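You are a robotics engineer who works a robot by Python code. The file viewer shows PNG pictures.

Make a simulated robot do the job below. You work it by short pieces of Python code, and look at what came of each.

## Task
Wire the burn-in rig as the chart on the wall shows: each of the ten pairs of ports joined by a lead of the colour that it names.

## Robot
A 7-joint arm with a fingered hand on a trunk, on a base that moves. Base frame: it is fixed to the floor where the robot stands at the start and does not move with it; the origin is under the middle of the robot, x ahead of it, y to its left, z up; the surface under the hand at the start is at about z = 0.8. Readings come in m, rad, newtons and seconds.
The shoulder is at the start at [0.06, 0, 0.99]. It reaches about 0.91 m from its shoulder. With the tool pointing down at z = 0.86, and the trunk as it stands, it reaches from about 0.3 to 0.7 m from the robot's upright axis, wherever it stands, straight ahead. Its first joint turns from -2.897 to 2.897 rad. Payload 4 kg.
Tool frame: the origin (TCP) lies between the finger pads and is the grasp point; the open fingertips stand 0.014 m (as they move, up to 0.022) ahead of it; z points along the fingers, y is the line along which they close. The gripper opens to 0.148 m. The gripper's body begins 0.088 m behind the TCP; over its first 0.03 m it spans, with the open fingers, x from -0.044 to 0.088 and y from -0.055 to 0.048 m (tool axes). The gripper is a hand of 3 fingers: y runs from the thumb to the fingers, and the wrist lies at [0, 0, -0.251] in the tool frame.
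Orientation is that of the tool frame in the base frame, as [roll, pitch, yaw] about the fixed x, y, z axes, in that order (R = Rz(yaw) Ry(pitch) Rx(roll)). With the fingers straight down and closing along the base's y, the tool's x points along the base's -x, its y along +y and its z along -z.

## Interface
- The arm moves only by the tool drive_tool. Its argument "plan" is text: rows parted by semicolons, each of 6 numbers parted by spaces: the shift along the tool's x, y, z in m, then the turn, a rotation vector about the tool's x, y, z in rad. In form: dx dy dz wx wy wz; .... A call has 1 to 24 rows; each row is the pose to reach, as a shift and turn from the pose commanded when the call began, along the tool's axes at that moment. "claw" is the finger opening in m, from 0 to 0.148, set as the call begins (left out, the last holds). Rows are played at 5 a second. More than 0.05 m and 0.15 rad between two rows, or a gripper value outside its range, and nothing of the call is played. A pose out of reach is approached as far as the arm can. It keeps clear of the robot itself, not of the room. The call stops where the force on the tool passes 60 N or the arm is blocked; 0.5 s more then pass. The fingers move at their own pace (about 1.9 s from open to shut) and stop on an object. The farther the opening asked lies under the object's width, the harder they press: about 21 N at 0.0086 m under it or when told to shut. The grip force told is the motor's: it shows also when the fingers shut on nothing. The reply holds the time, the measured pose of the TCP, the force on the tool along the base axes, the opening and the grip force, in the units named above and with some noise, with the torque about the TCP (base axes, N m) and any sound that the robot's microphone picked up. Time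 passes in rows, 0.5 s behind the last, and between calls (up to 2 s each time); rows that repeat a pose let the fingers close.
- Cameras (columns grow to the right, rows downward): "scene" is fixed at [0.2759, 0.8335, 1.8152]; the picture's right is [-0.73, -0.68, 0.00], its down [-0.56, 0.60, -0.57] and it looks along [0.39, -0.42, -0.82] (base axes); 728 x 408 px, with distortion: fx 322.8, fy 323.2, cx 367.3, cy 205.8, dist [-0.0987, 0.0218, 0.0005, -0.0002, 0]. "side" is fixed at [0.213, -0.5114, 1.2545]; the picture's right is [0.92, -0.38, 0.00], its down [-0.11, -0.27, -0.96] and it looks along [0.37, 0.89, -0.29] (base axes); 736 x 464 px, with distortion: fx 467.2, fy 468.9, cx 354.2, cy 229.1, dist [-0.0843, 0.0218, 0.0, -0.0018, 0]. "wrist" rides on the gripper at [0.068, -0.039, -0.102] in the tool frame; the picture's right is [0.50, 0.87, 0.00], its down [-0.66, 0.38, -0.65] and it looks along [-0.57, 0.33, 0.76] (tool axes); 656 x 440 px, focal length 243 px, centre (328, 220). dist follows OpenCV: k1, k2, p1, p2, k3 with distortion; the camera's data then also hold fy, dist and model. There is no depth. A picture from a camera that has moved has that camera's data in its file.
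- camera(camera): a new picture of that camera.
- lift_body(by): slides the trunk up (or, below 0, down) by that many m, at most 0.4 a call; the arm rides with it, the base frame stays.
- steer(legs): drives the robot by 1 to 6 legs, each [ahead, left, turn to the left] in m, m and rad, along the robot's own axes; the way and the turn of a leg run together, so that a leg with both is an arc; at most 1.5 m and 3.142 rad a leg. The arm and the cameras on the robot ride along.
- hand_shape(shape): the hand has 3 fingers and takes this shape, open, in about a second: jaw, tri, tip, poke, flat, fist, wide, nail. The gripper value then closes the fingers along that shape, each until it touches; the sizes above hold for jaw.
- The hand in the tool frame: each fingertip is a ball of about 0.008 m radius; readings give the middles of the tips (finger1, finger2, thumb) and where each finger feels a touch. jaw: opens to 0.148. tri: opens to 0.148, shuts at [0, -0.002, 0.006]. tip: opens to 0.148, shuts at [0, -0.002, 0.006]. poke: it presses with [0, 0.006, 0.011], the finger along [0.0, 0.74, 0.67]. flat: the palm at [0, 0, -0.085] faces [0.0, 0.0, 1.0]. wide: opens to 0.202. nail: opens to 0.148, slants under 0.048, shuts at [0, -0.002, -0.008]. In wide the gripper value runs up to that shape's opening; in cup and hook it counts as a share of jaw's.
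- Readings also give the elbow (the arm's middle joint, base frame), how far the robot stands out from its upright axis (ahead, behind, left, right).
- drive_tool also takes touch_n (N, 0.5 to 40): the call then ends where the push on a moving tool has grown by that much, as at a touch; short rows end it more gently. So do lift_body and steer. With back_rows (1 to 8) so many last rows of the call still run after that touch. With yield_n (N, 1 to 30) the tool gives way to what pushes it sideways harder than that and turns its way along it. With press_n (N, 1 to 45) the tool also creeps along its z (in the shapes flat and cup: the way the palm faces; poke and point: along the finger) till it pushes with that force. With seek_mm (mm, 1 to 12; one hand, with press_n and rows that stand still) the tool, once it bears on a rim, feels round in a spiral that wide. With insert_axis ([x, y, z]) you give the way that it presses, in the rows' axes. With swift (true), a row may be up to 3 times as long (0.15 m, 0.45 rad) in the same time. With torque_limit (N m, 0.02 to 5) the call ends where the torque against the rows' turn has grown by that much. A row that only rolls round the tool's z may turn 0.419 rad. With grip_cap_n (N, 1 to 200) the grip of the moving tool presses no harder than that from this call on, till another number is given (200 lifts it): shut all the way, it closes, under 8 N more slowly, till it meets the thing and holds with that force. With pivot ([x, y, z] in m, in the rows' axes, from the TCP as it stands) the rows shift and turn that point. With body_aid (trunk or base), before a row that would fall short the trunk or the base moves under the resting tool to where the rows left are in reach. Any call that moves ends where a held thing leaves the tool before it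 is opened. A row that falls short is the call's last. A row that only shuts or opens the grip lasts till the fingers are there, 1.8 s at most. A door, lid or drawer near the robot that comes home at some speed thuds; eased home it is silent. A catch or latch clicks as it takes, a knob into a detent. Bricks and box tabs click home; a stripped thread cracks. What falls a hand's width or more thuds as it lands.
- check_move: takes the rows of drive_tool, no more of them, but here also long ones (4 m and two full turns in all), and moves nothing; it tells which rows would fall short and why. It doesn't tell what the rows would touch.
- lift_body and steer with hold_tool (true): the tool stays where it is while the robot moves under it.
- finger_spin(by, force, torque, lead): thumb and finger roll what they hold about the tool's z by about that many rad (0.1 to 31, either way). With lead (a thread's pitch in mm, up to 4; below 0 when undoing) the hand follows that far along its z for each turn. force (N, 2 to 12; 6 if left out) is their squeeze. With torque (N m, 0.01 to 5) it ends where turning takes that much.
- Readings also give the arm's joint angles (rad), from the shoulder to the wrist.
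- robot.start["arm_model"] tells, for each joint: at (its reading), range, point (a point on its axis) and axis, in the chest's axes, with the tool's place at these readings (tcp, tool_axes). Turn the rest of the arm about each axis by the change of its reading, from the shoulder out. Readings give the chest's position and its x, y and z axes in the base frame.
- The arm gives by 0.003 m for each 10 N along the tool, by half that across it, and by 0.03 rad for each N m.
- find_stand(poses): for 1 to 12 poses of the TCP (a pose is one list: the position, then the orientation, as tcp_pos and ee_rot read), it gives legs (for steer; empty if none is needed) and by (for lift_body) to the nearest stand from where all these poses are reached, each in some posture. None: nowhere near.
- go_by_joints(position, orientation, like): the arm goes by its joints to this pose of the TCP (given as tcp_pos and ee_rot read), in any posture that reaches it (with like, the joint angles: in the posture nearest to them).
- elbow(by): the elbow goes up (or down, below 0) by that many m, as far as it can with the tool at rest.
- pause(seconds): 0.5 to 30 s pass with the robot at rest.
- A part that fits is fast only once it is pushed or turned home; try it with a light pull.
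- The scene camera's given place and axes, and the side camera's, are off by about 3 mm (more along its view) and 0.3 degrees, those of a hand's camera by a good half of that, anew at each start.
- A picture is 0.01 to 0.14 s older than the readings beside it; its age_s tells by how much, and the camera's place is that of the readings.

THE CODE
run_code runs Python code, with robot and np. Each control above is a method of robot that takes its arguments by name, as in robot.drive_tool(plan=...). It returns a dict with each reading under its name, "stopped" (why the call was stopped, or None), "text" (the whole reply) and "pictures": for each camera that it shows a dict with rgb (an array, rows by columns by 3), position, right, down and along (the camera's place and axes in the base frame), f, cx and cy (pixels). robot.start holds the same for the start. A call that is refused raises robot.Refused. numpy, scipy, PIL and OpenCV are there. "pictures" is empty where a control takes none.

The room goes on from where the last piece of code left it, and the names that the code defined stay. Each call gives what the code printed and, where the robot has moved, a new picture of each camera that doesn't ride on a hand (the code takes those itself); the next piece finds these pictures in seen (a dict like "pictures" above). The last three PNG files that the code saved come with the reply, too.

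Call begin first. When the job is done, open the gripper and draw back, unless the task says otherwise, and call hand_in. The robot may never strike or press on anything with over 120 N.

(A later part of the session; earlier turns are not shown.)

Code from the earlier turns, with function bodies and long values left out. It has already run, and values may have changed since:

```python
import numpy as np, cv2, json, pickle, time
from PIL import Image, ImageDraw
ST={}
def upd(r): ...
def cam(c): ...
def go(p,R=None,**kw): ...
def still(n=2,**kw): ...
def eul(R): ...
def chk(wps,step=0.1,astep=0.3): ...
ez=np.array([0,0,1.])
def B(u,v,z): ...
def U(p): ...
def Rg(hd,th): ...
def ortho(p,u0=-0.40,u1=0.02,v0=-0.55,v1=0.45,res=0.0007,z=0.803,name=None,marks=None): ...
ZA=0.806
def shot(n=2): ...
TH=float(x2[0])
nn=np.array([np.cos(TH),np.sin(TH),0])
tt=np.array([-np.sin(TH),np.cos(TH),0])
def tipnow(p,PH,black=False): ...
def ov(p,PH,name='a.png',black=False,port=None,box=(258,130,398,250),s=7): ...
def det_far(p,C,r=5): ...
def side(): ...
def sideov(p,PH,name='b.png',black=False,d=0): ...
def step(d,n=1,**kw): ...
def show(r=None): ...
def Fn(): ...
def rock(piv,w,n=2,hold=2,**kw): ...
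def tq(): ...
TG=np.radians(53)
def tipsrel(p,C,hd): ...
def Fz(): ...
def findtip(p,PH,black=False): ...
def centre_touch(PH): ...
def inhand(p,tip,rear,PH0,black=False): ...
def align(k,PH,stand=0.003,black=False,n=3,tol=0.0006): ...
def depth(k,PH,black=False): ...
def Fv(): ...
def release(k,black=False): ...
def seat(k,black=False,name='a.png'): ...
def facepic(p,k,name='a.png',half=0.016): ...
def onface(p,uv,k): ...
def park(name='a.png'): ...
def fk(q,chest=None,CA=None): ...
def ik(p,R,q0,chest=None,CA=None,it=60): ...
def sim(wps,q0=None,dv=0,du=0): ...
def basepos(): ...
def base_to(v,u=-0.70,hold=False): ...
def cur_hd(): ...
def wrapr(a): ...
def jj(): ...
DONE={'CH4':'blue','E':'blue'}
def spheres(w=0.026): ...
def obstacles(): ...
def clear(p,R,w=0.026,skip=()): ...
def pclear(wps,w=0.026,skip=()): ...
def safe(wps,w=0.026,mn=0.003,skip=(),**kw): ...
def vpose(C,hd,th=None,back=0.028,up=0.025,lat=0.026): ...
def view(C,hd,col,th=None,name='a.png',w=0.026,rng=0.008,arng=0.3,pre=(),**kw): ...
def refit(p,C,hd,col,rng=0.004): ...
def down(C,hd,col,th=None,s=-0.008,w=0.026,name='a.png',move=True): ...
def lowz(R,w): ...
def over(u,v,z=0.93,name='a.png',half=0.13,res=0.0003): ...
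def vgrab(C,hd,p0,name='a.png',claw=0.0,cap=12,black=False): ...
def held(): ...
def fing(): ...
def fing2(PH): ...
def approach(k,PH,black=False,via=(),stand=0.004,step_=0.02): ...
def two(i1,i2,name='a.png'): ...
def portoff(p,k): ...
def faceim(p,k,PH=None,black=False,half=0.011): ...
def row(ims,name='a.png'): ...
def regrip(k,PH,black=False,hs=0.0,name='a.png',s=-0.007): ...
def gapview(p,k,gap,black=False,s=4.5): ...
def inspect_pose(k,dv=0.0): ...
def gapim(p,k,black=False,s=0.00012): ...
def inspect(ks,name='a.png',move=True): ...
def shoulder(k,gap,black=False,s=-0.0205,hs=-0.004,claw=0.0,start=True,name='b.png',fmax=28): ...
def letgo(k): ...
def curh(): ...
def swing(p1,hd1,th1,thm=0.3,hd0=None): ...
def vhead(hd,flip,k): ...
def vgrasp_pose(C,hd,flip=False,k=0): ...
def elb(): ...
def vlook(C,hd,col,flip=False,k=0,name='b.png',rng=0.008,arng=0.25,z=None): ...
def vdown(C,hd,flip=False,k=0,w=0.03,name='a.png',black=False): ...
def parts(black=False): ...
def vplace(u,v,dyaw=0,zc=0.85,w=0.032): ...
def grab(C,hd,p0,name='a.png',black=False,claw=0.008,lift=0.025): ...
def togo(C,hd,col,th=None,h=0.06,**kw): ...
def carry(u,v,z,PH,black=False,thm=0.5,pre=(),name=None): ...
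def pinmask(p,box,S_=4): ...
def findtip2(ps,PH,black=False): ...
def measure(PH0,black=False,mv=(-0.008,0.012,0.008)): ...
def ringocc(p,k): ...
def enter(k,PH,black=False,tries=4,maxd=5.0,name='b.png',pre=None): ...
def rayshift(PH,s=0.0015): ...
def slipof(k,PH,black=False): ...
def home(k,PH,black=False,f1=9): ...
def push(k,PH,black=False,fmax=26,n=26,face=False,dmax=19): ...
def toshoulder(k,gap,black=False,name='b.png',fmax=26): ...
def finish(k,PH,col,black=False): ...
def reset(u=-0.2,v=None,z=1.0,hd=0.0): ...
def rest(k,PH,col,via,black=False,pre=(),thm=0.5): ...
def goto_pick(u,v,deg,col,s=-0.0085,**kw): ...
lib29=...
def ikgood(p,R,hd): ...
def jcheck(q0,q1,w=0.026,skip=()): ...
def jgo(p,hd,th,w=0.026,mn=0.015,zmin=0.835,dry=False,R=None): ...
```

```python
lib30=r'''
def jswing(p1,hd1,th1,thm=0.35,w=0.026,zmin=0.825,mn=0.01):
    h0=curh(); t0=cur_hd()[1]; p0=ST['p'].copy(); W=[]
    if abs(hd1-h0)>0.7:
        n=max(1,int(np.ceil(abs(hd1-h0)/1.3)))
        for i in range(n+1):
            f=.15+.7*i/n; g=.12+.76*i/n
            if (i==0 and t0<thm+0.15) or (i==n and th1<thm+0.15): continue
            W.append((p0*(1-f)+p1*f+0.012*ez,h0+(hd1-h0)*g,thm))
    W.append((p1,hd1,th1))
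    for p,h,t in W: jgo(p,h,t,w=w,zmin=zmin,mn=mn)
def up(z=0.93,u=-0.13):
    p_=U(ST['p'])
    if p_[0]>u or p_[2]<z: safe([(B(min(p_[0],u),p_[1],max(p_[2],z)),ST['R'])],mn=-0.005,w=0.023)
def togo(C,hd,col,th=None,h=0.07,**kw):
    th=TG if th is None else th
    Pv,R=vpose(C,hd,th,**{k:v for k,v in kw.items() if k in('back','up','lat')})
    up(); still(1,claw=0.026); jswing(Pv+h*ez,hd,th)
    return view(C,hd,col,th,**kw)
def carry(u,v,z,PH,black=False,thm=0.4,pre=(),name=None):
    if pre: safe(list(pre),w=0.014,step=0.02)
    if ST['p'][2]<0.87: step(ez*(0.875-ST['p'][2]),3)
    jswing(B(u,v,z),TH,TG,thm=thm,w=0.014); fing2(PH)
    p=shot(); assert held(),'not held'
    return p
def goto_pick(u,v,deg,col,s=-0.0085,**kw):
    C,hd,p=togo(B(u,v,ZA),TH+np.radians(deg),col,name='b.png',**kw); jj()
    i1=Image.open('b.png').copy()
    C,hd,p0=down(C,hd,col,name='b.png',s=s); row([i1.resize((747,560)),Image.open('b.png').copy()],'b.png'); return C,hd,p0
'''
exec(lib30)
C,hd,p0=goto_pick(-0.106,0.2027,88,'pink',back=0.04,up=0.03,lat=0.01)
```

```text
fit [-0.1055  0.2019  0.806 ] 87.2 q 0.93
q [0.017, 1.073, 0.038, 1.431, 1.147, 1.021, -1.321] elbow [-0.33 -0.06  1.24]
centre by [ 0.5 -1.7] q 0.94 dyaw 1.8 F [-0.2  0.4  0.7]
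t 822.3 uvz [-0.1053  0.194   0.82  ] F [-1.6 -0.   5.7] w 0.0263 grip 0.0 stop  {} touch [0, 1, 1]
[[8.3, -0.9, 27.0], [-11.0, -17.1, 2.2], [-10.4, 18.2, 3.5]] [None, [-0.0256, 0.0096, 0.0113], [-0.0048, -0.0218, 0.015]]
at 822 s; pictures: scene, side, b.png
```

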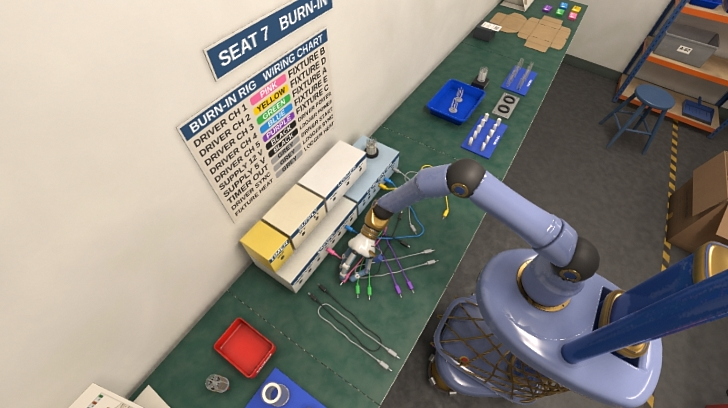

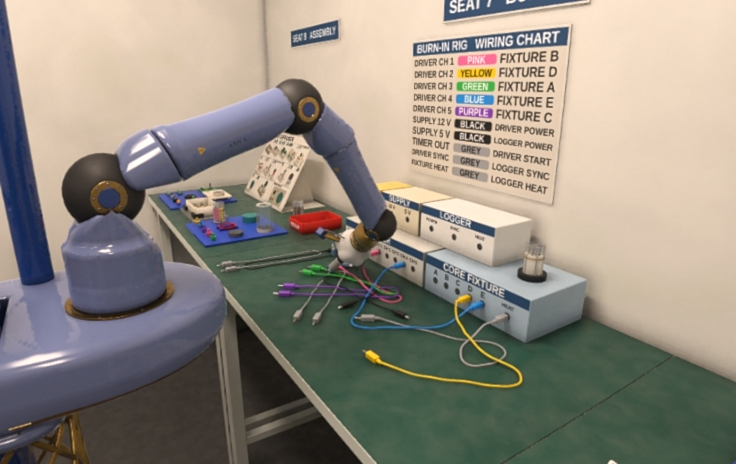

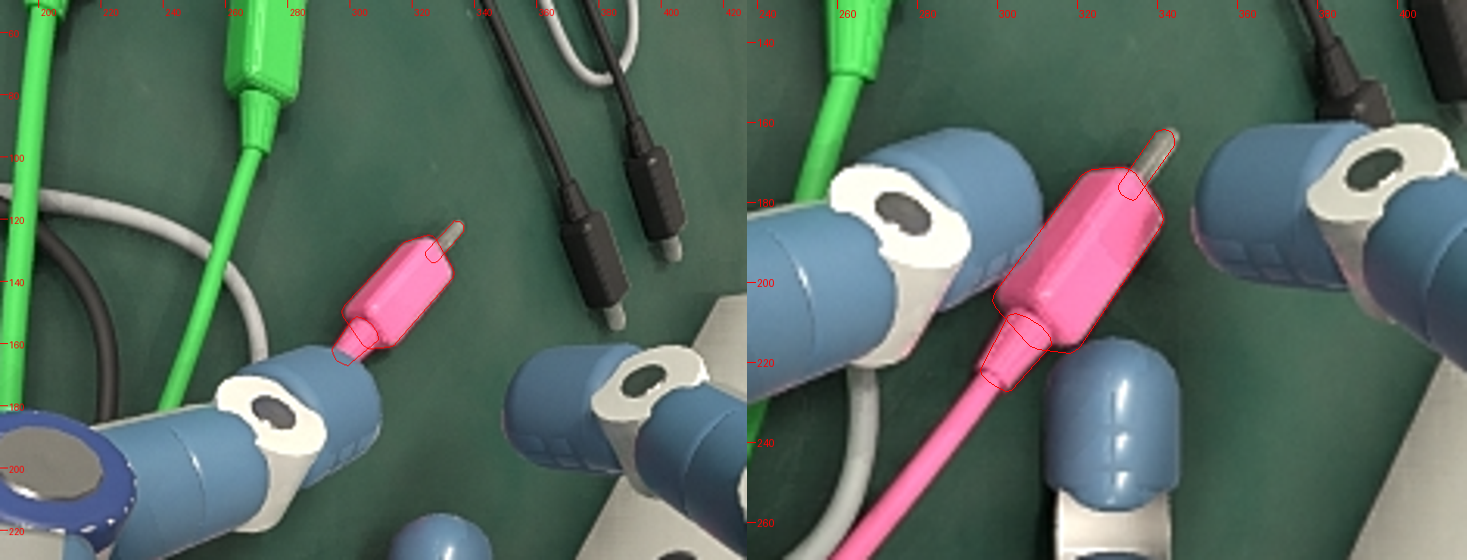

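```python
PH,PH1,p=grab(C,hd,p0,name=None)
PH1,ok=rest('B',PH,'pink',(-0.125,-0.08,0.87))
print(ok)
if ok: print(finish('B',PH1,'pink'))
```

```text
w 0.0114 grip 8.5 F [-1.4 -1.6  5.8] tips [[-5.0, 0.6, 12.1], [-6.7, -12.3, 2.7], [-7.4, 9.9, 1.9]] touch [[-0.0, 0.8, 3.8], [-7.7, -6.4, 3.2], [-7.9, 5.4, 0.8]]
pinch at [-7.6  0.4  1.6]
w 0.0094 grip 2.3 F [ 0.4 -0.5  0.1] tips [[-0.7, -0.2, 13.2], [-6.7, -12.7, 2.7], [-7.2, 11.9, 0.7]] touch [None, [-7.9, -6.2, 2.3], [-7.7, 5.4, 0.9]]
tip [347.3114 156.5545]
inhand mm [ 3.6  0.4 -0.2] yaw,pitch deg [ 2.7 -0.9] res [0.2 0.5 0.  0. ]
posture differs [ 0.19  0.59  0.2   2.08 -0.27 -0.    1.08] [0.201, 0.59, 0.208, 2.075, 0.806, -0.002, 0.003]
w 0.0096 grip 3.7 F [-0.7  0.1  0.3] tips [[-0.7, -0.2, 13.2], [-6.2, -11.7, 3.5], [-8.8, 11.9, 1.6]] touch [None, [-6.9, -6.6, 2.7], [-7.3, 5.1, 1.8]]
q [0.119, 0.719, 0.028, 2.334, -0.093, -0.836, 1.038] elbow [-0.39 -0.08  1.34]
tip [345.0058 158.2659]
pinch at [-6.9 -0.6  2.2]
inhand mm [ 2.8  0.4 -0.4] yaw,pitch deg [ 3. -3.] res [0.3 0.5 0.  0. ]
port seen off [-0.  -0.2  0.6] tip err [-2.8 -1.4 -1.5]
port seen off [-0.   0.4  0.4] tip err [-0.2 -0.2  0.2]
t 849.3 uvz [-0.0441 -0.1022  0.8464] F [-0.4  0.1  0.2] w 0.0091 grip 2.5 stop  {} touch [0, 1, 1]
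depth -1.5 [-1.2 -0.   0.2] miss v,z [-1.5 -0.9] ring -0.0
depth 2.6 [-1.1  0.2  0.2] miss v,z [2.9 3.6] ring -0.07
entered True
True
deep 3.1:-3,0,-0 | 3.5:-4,0,-0 | 4.9:-3,0,-0 | 7.6:-5,0,1 | 7.5:-5,-0,0 | 9.6:-7,0,2 | 14.3:-1,-2,0 | 15.3:-2,0,-0 | 16.4:-3,-1,0 w 0.0093
t 867.2 uvz [-0.0406 -0.104   0.8422] F [-1.  -0.5  0.5] w 0.023 grip 0.0 stop  {} touch []
w 0.008 grip 4.8 F [-0.4  1.5  0.6] tips [[-10.1, -0.5, 13.0], [-21.5, -10.7, -1.5], [-18.7, 8.3, -1.3]] touch [[-7.9, -3.1, 7.2], [-20.9, -4.2, -0.1], [-15.5, 5.0, -1.1]]
snap 9.7:-2,1,1 | 10.6:-7,2,0 | 10.5:-8,2,1 | 11.4:-10,2,2 | 14.5:-9,2,2 | 14.6:-9,2,1 [snap] w 0.0072
w 0.0072 grip 8.5 F [-9.3  2.2  0.8] tips [[-12.1, -1.4, 12.3], [-21.4, -10.8, -2.2], [-18.8, 9.3, -2.4]] touch [[-8.3, -2.0, 5.6], [-20.1, -5.9, -1.3], [-16.7, 4.8, -1.4]]
t 875.9 uvz [-0.0382 -0.1021  0.842 ] F [-0.3 -0.8  0.4] w 0.0246 grip 0.0 stop  {} touch []
t 877.1 uvz [-0.0489 -0.1017  0.8634] F [ 0.6 -0.3 -0.6] w 0.0246 grip 0.1 stop  {} touch []
snap
at 878 s; pictures: scene, side, c.png, b.png, a.png
```

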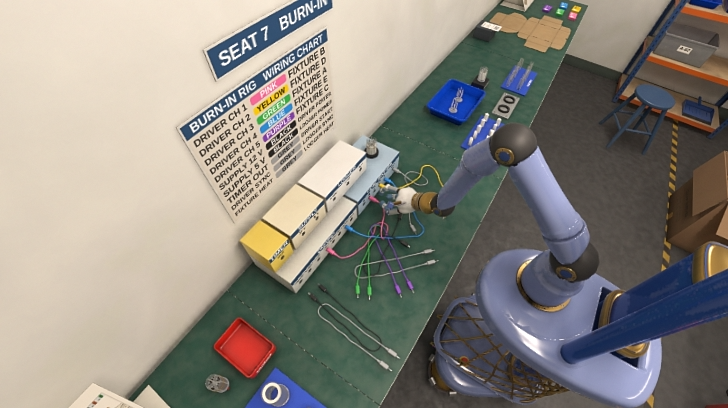

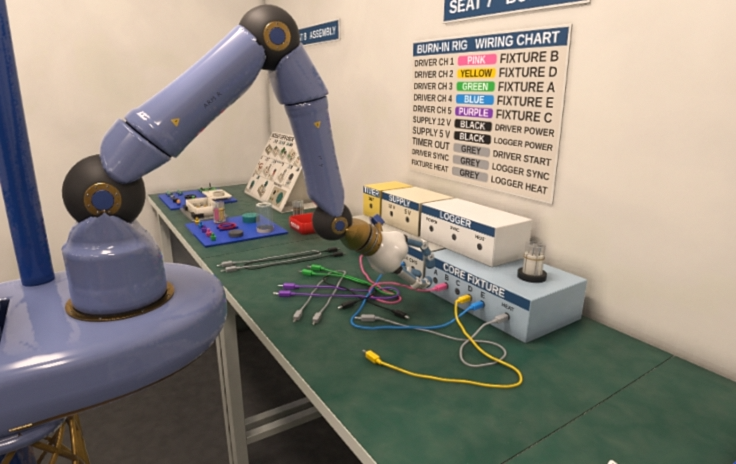

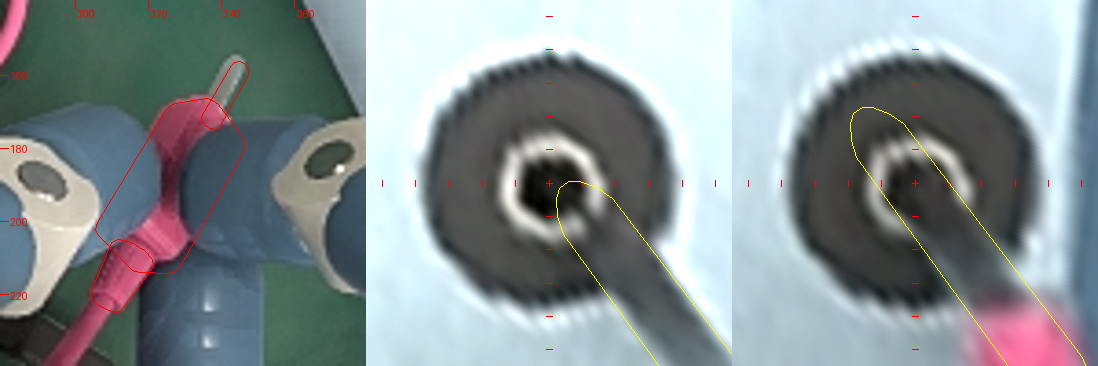

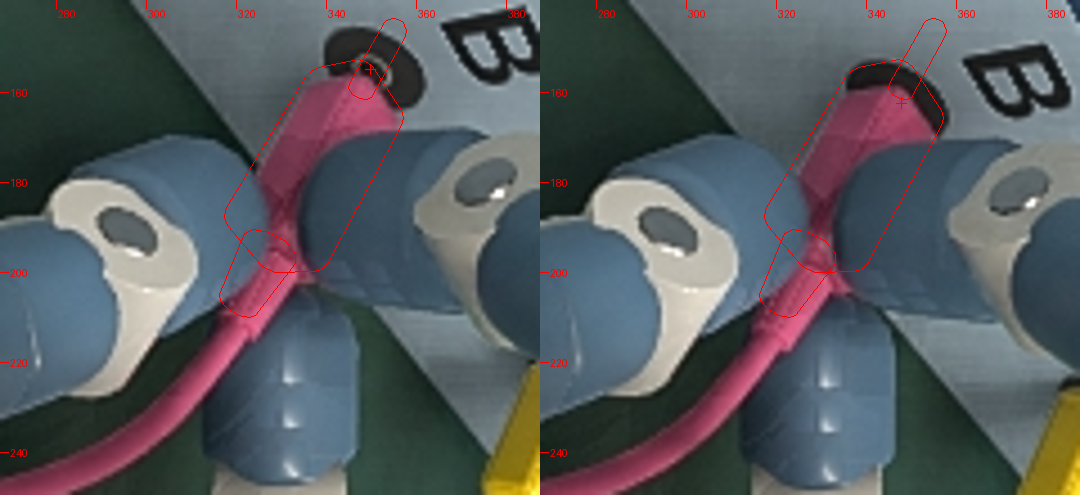

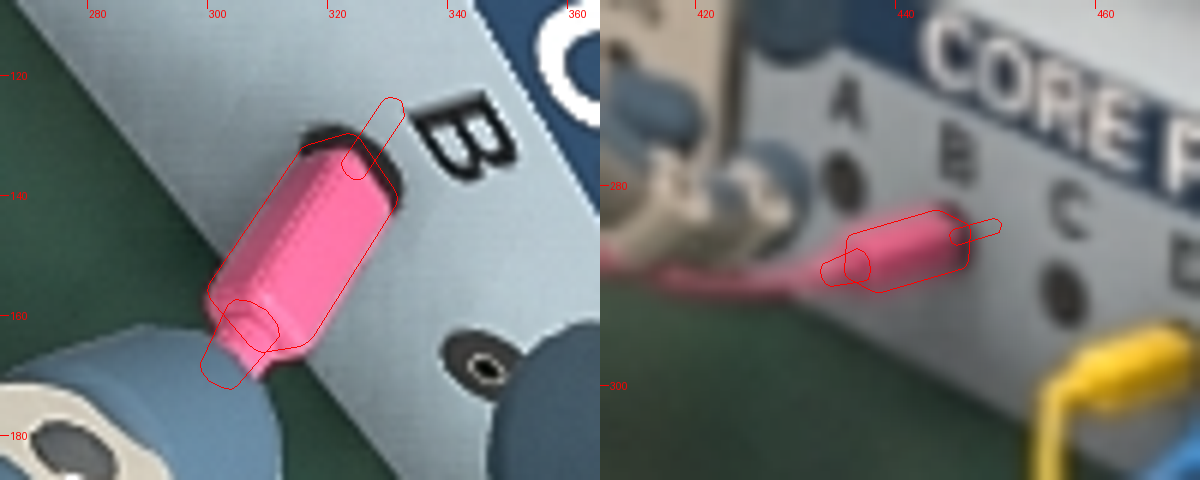

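```python
print(DONE)
import inspect as _ins
up()
ortho(cam('scene'),name='a.png',v0=-0.5,v1=0.42)
```

```text
{'CH4': 'blue', 'E': 'blue', 'FHEAT': 'grey', 'D': 'yellow', 'CH1': 'pink', 'B': 'pink'}
at 879 s; pictures: scene, side, a.png
```

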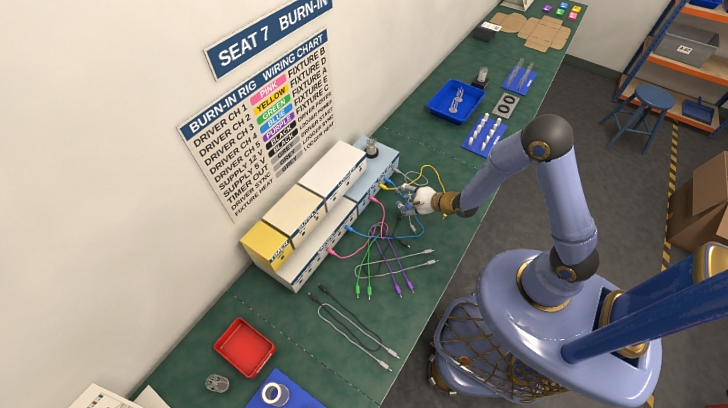

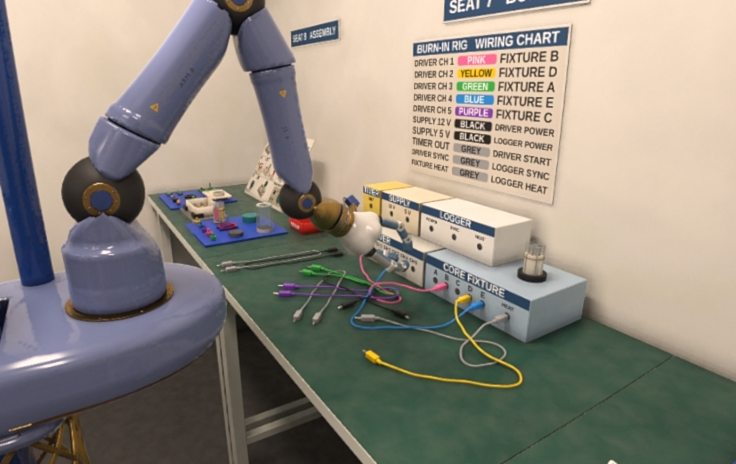

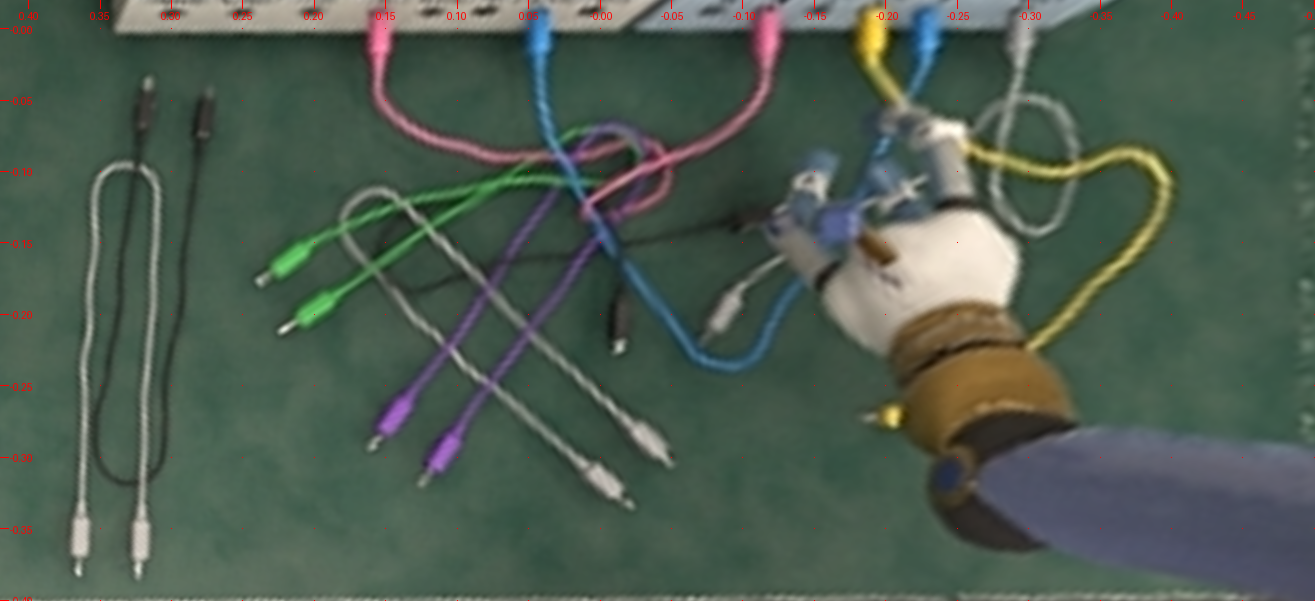

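```python
C,hd,p0=goto_pick(-0.162,0.215,124,'green')
print(U(C),np.degrees(hd-TH))
```

```text
fit [-0.1603  0.2111  0.806 ] 126.0 q 0.92
q [-0.129, 1.403, 0.01, 0.71, 0.791, 1.559, -1.213] elbow [-0.3  -0.01  1.13]
centre by [0.6 2.4] q 0.81 dyaw 3.3 F [ 0.1  0.7 -0.2]
t 892.8 uvz [-0.155   0.2035  0.8207] F [-1.4 -1.5  4.7] w 0.0263 grip 0.0 stop  {} touch [0, 0, 1]
[[8.4, -0.6, 27.0], [-12.0, -17.2, 2.8], [-9.0, 18.1, 2.2]] [None, None, [-0.0051, -0.0224, 0.0146]]
[-0.1601  0.2118  0.806 ] 129.84152162828795
at 893 s; pictures: scene, side, b.png
```

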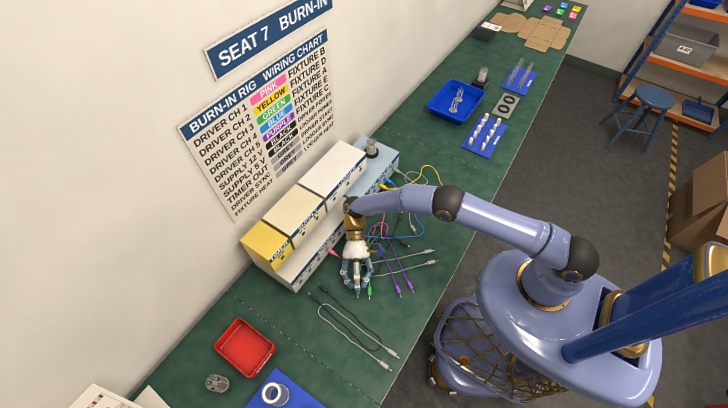

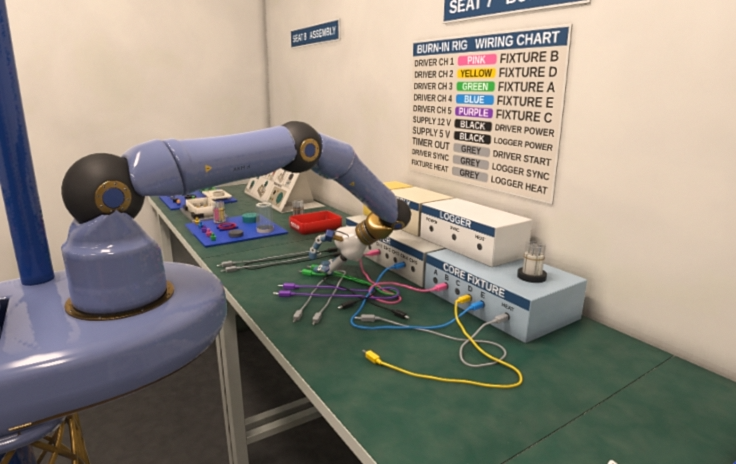

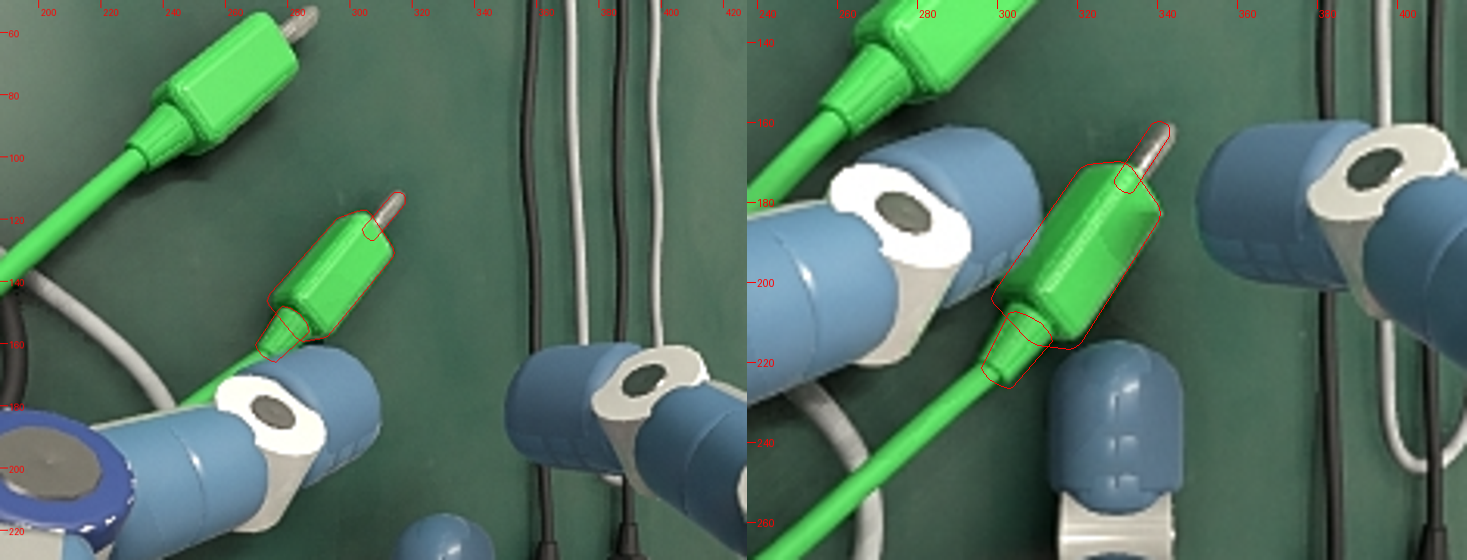

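```python
PH,PH1,p=grab(C,hd,p0,name=None)
PH1,ok=rest('CH3',PH,'green',(-0.13,0.10,0.87))
print(ok)
if ok: print(finish('CH3',PH1,'green'))
```

```text
w 0.0099 grip 4.6 F [ 2.9 -2.   6.2] tips [[-4.8, -0.5, 12.7], [-8.1, -13.5, 3.2], [-7.9, 10.6, 2.4]] touch [[-0.2, -0.1, 4.3], [-7.6, -7.4, 3.3], [-6.4, 4.6, 1.2]]
pinch at [-7.8 -1.   2.5]
w 0.0102 grip 4.3 F [-0.3 -0.1  0. ] tips [[-0.5, 1.5, 14.1], [-8.2, -12.6, 3.1], [-7.5, 11.4, 2.3]] touch [None, [-7.4, -6.1, 2.1], [-8.0, 6.3, 1.7]]
tip [350.9766 159.3202]
inhand mm [2.3 0.  0.3] yaw,pitch deg [0.2 3.1] res [-0.2  0.2  0.   0. ]
posture differs [-0.39  0.6  -0.07  2.03 -0.11  0.01  1.23] [-0.396, 0.606, -0.073, 2.032, 0.922, 0.003, 0.211]
w 0.0098 grip 5.6 F [-0.2 -0.8 -0.2] tips [[-2.7, 1.8, 13.9], [-7.6, -12.5, 3.7], [-8.4, 11.9, 2.6]] touch [None, [-8.0, -6.2, 3.2], [-6.7, 6.3, 3.1]]
q [-0.464, 0.744, -0.005, 2.234, 0.531, -0.778, 0.946] elbow [-0.41  0.06  1.34]
tip [353.2206 158.9785]
pinch at [-8.  -0.7  2.8]
inhand mm [3.2 0.  0.5] yaw,pitch deg [0.3 4.3] res [-0.2  0.2  0.   0. ]
port seen off [0.  0.2 1.6] tip err [-2.2 -1.7 -0. ]
port seen off [-0.   0.7  0.3] tip err [-0.   0.6  0.5]
t 922.8 uvz [-0.044   0.09    0.8476] F [ 0.2  0.2 -0.2] w 0.0086 grip 2.3 stop  {} touch [0, 1, 1]
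depth 2.3 [-1.4  0.2  0.2] miss v,z [1.4 2. ] ring 0.8
depth 4.6 [-0.6  0.1  0. ] miss v,z [3.6 3.8] ring 0.92
depth 4.2 [-0.3  0.1 -0.2] miss v,z [-1.1 -0.4] ring 0.86
depth 7.3 [-0.7  0.2 -0.5] miss v,z [3.2 3.1] ring 0.9
entered True
True
deep 7.7:-0,0,-0 | 8.7:-1,-1,1 | 10.5:-1,-0,-0 | 11.6:-0,0,0 | 14.2:-2,0,-0 | 16.9:-0,1,-1 w 0.0084
t 945.6 uvz [-0.0385  0.0863  0.8425] F [ 0.4 -0.3  0.1] w 0.022 grip 0.0 stop  {} touch []
w 0.0 grip 21.0 F [0.2 0.1 0.3] tips [[-10.1, -2.1, 6.5], [-17.0, -8.2, -0.9], [-16.5, 1.8, 0.3]] touch []
deep 10.9:-0,1,-0 | 12.0:-0,-1,0 | 13.8:-1,-0,0 | 15.7:1,-0,-1 | 17.3:-0,-0,0 | 19.2:-0,0,-1 w 0.0
w 0.0 grip 20.6 F [-0.1  0.3 -0.8] tips [[-11.1, -3.4, 6.9], [-16.5, -7.1, 0.7], [-18.1, 2.8, 2.0]] touch []
deep
at 952 s; pictures: scene, side, c.png, b.png
```

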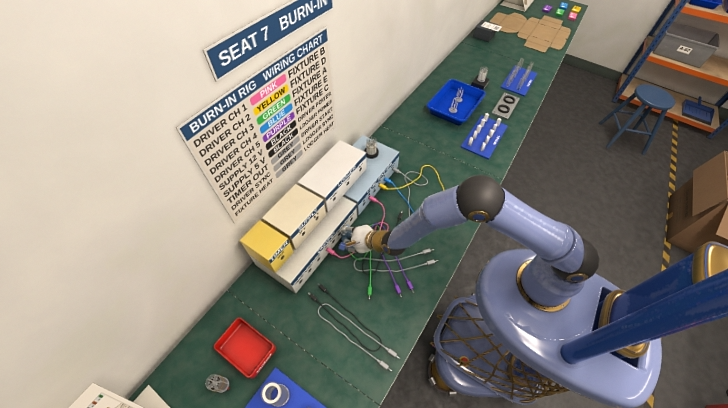

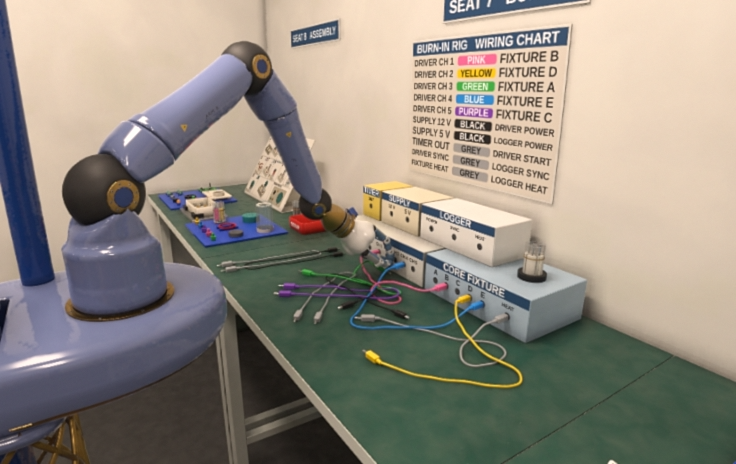

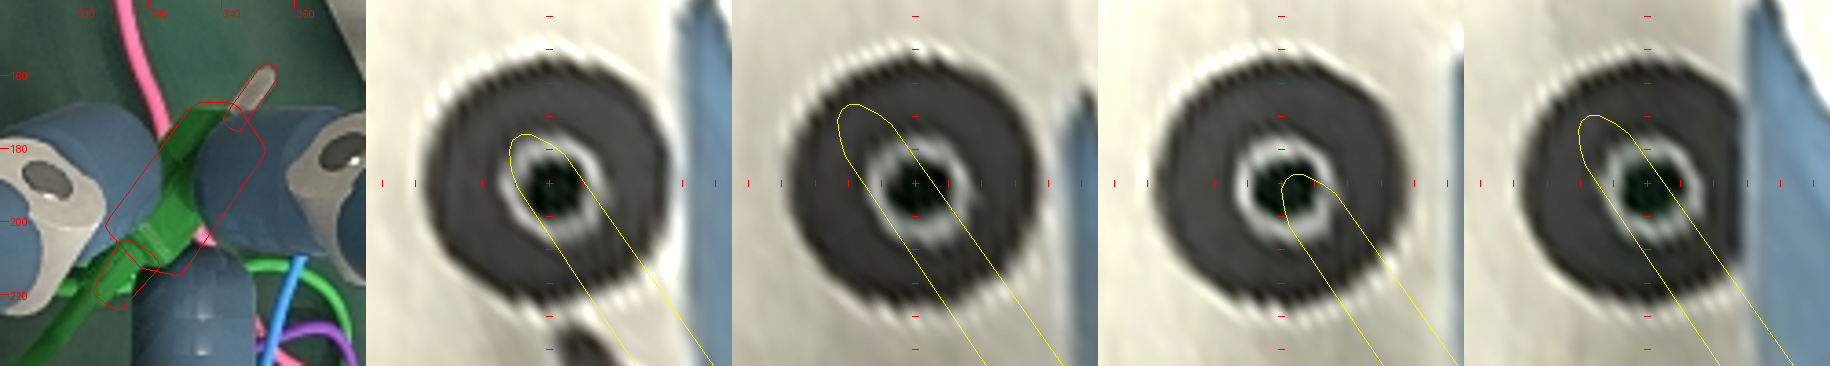

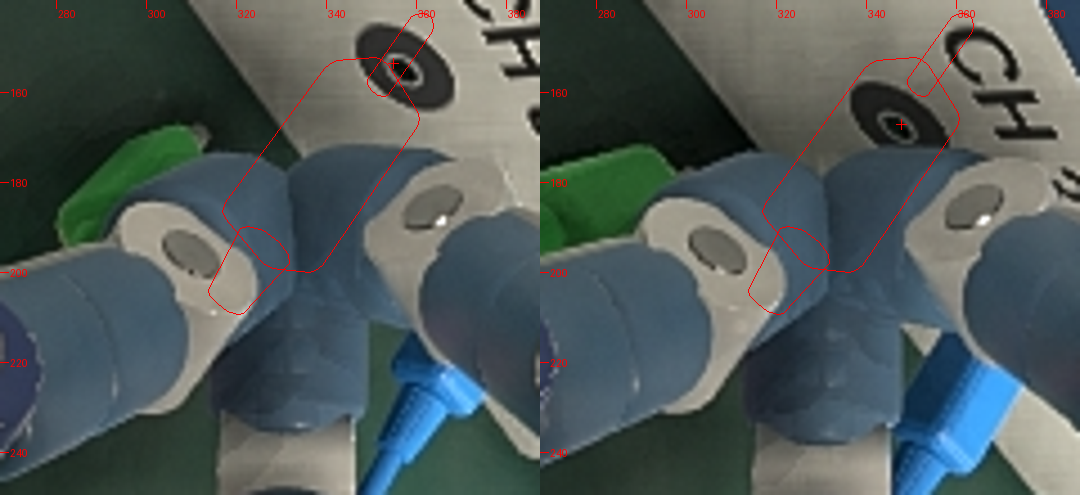

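```python
still(3,claw=0.03)
step(-0.02*nn+np.array([0,0,0.03]),4)
step(-0.04*nn+np.array([0,0,0.03]),4)
show()
p=cam('wrist')
ortho(p,-0.2,0.03,-0.06,0.22,0.0003,0.806,'a.png')
from PIL import Image
Image.fromarray(p['rgb']).resize((1312,880)).save('b.png')
```

```text
t 957.8 uvz [-0.0893  0.088   0.9012] F [-0.5 -0.  -0.5] w 0.0296 grip 0.0 stop  {} touch []
at 958 s; pictures: scene, side, a.png, b.png
```

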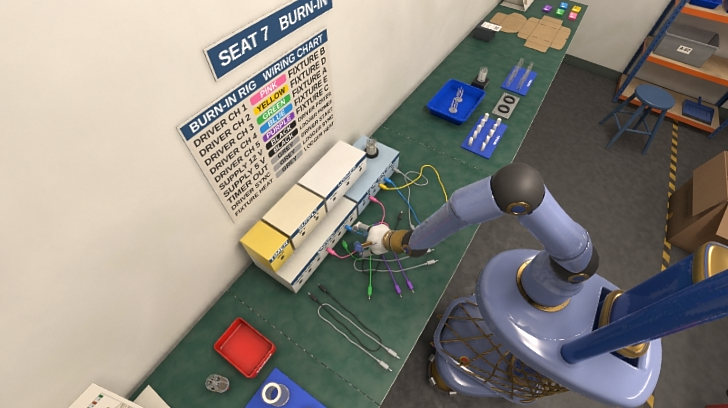

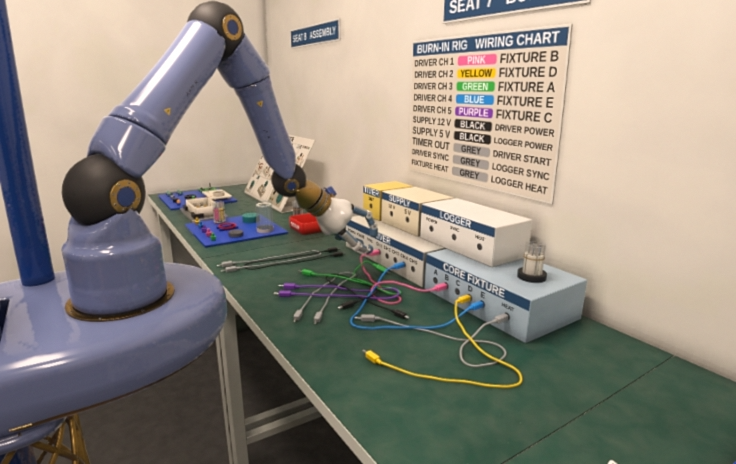

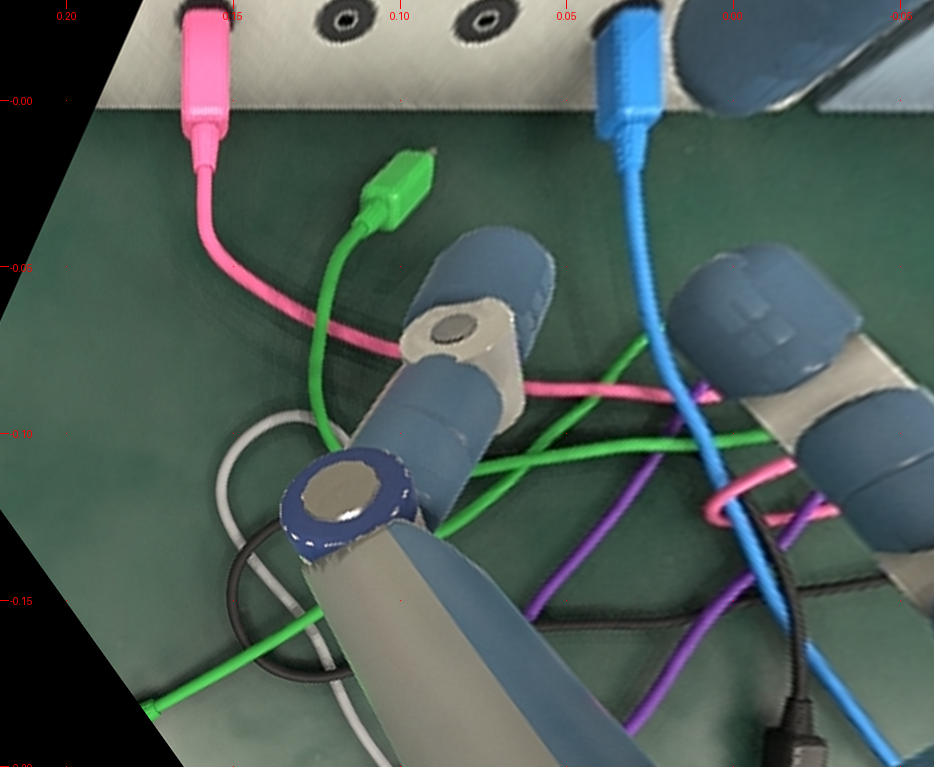

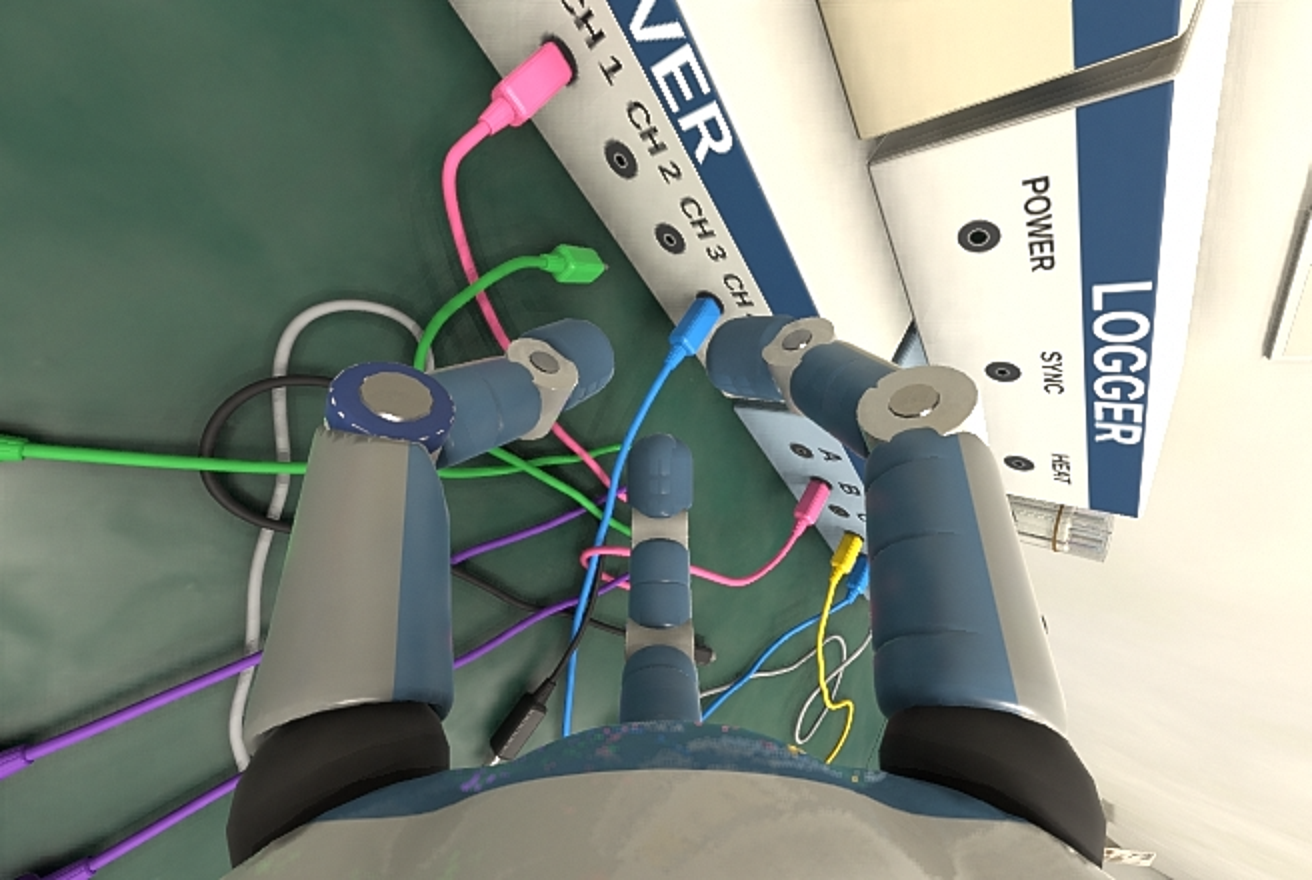

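```python
import types
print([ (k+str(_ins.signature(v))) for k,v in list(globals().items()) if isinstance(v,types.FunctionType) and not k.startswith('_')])
pA=p
step(0.035*tt-0.0*nn+np.array([0,0,-0.025]),4)
still(2)
pB=cam('wrist')
Image.fromarray(pB['rgb']).resize((1312,880)).save('b.png')
show()
```

```text
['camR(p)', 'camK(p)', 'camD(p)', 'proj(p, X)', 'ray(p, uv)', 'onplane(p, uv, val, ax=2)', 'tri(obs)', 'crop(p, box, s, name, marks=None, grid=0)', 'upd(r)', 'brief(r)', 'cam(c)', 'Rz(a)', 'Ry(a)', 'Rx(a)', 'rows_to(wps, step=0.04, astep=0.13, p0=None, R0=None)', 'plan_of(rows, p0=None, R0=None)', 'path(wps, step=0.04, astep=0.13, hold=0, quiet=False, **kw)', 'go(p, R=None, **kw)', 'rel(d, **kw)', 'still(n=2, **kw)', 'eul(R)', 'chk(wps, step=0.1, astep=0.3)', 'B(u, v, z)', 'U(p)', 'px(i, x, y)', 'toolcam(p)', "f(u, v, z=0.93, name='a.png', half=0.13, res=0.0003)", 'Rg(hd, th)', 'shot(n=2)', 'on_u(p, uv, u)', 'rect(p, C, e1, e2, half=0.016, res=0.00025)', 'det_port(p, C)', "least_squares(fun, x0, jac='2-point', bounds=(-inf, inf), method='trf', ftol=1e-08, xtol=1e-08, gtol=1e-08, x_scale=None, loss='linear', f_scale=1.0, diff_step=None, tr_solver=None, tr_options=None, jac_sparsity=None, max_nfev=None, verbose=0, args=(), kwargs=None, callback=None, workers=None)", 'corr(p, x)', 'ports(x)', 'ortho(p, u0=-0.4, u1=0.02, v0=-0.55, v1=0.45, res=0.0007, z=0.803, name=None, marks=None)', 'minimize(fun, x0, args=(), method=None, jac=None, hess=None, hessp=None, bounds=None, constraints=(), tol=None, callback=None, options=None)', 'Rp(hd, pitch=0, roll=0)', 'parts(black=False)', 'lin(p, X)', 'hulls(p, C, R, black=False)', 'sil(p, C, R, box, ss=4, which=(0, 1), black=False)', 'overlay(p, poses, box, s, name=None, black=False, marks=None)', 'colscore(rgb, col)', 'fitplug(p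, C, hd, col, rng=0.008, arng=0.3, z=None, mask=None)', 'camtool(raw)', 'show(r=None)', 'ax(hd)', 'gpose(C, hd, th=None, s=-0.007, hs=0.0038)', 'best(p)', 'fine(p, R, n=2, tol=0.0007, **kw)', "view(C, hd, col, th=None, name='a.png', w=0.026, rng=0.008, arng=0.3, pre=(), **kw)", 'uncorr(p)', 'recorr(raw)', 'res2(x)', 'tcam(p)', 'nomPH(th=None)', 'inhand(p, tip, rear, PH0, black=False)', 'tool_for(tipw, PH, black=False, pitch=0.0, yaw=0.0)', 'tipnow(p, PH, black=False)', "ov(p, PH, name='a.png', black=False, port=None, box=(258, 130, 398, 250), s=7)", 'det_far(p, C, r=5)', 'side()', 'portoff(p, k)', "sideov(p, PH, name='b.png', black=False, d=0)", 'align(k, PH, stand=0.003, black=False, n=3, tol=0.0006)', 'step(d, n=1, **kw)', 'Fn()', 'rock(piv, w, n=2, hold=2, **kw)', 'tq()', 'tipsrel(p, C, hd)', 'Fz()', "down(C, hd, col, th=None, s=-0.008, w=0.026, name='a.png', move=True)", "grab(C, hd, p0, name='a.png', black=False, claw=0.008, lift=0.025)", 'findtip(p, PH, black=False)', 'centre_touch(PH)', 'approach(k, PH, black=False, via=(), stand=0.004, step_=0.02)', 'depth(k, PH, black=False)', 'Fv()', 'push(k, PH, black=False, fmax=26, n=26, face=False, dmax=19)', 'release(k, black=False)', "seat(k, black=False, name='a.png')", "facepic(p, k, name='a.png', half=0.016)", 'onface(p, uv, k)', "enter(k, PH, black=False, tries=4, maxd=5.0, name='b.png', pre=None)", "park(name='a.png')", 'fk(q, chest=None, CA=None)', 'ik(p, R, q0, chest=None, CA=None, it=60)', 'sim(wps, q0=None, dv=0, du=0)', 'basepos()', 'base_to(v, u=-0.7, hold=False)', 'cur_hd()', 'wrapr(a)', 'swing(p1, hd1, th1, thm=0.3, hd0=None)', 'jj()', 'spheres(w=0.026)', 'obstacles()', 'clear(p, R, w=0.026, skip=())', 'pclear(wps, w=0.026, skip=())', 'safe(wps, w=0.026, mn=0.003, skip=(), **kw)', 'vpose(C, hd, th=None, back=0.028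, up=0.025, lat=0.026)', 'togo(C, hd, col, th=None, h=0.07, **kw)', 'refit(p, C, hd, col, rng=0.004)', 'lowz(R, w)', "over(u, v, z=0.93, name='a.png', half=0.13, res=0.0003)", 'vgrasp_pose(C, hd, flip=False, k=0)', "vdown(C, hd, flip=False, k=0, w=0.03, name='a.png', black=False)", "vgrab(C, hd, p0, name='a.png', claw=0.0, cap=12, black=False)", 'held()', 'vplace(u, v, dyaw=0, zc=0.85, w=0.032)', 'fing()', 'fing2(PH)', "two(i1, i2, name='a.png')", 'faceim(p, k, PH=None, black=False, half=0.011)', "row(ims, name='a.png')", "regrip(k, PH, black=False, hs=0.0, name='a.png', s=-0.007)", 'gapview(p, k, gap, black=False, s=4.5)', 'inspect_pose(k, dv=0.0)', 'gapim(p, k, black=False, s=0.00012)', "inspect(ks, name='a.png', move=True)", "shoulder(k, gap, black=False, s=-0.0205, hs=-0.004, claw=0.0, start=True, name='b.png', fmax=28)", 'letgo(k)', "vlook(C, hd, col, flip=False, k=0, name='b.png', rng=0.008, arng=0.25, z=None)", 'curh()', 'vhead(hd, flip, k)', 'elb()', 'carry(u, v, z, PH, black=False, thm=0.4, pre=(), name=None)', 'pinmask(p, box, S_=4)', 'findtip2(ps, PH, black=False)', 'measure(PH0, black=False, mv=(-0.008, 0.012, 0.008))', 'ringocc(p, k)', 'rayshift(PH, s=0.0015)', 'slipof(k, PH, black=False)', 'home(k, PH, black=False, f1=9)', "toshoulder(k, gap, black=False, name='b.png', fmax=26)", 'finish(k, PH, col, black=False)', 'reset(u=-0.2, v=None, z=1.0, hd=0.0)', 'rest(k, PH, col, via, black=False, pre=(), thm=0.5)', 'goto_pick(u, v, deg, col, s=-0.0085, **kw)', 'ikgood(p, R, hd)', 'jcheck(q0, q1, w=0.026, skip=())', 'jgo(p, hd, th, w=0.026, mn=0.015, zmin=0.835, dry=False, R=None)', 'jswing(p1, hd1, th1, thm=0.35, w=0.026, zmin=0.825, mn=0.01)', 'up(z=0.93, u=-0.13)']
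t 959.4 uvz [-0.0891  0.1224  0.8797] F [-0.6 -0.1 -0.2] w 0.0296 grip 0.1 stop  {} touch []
at 959 s; pictures: scene, side, b.png
```

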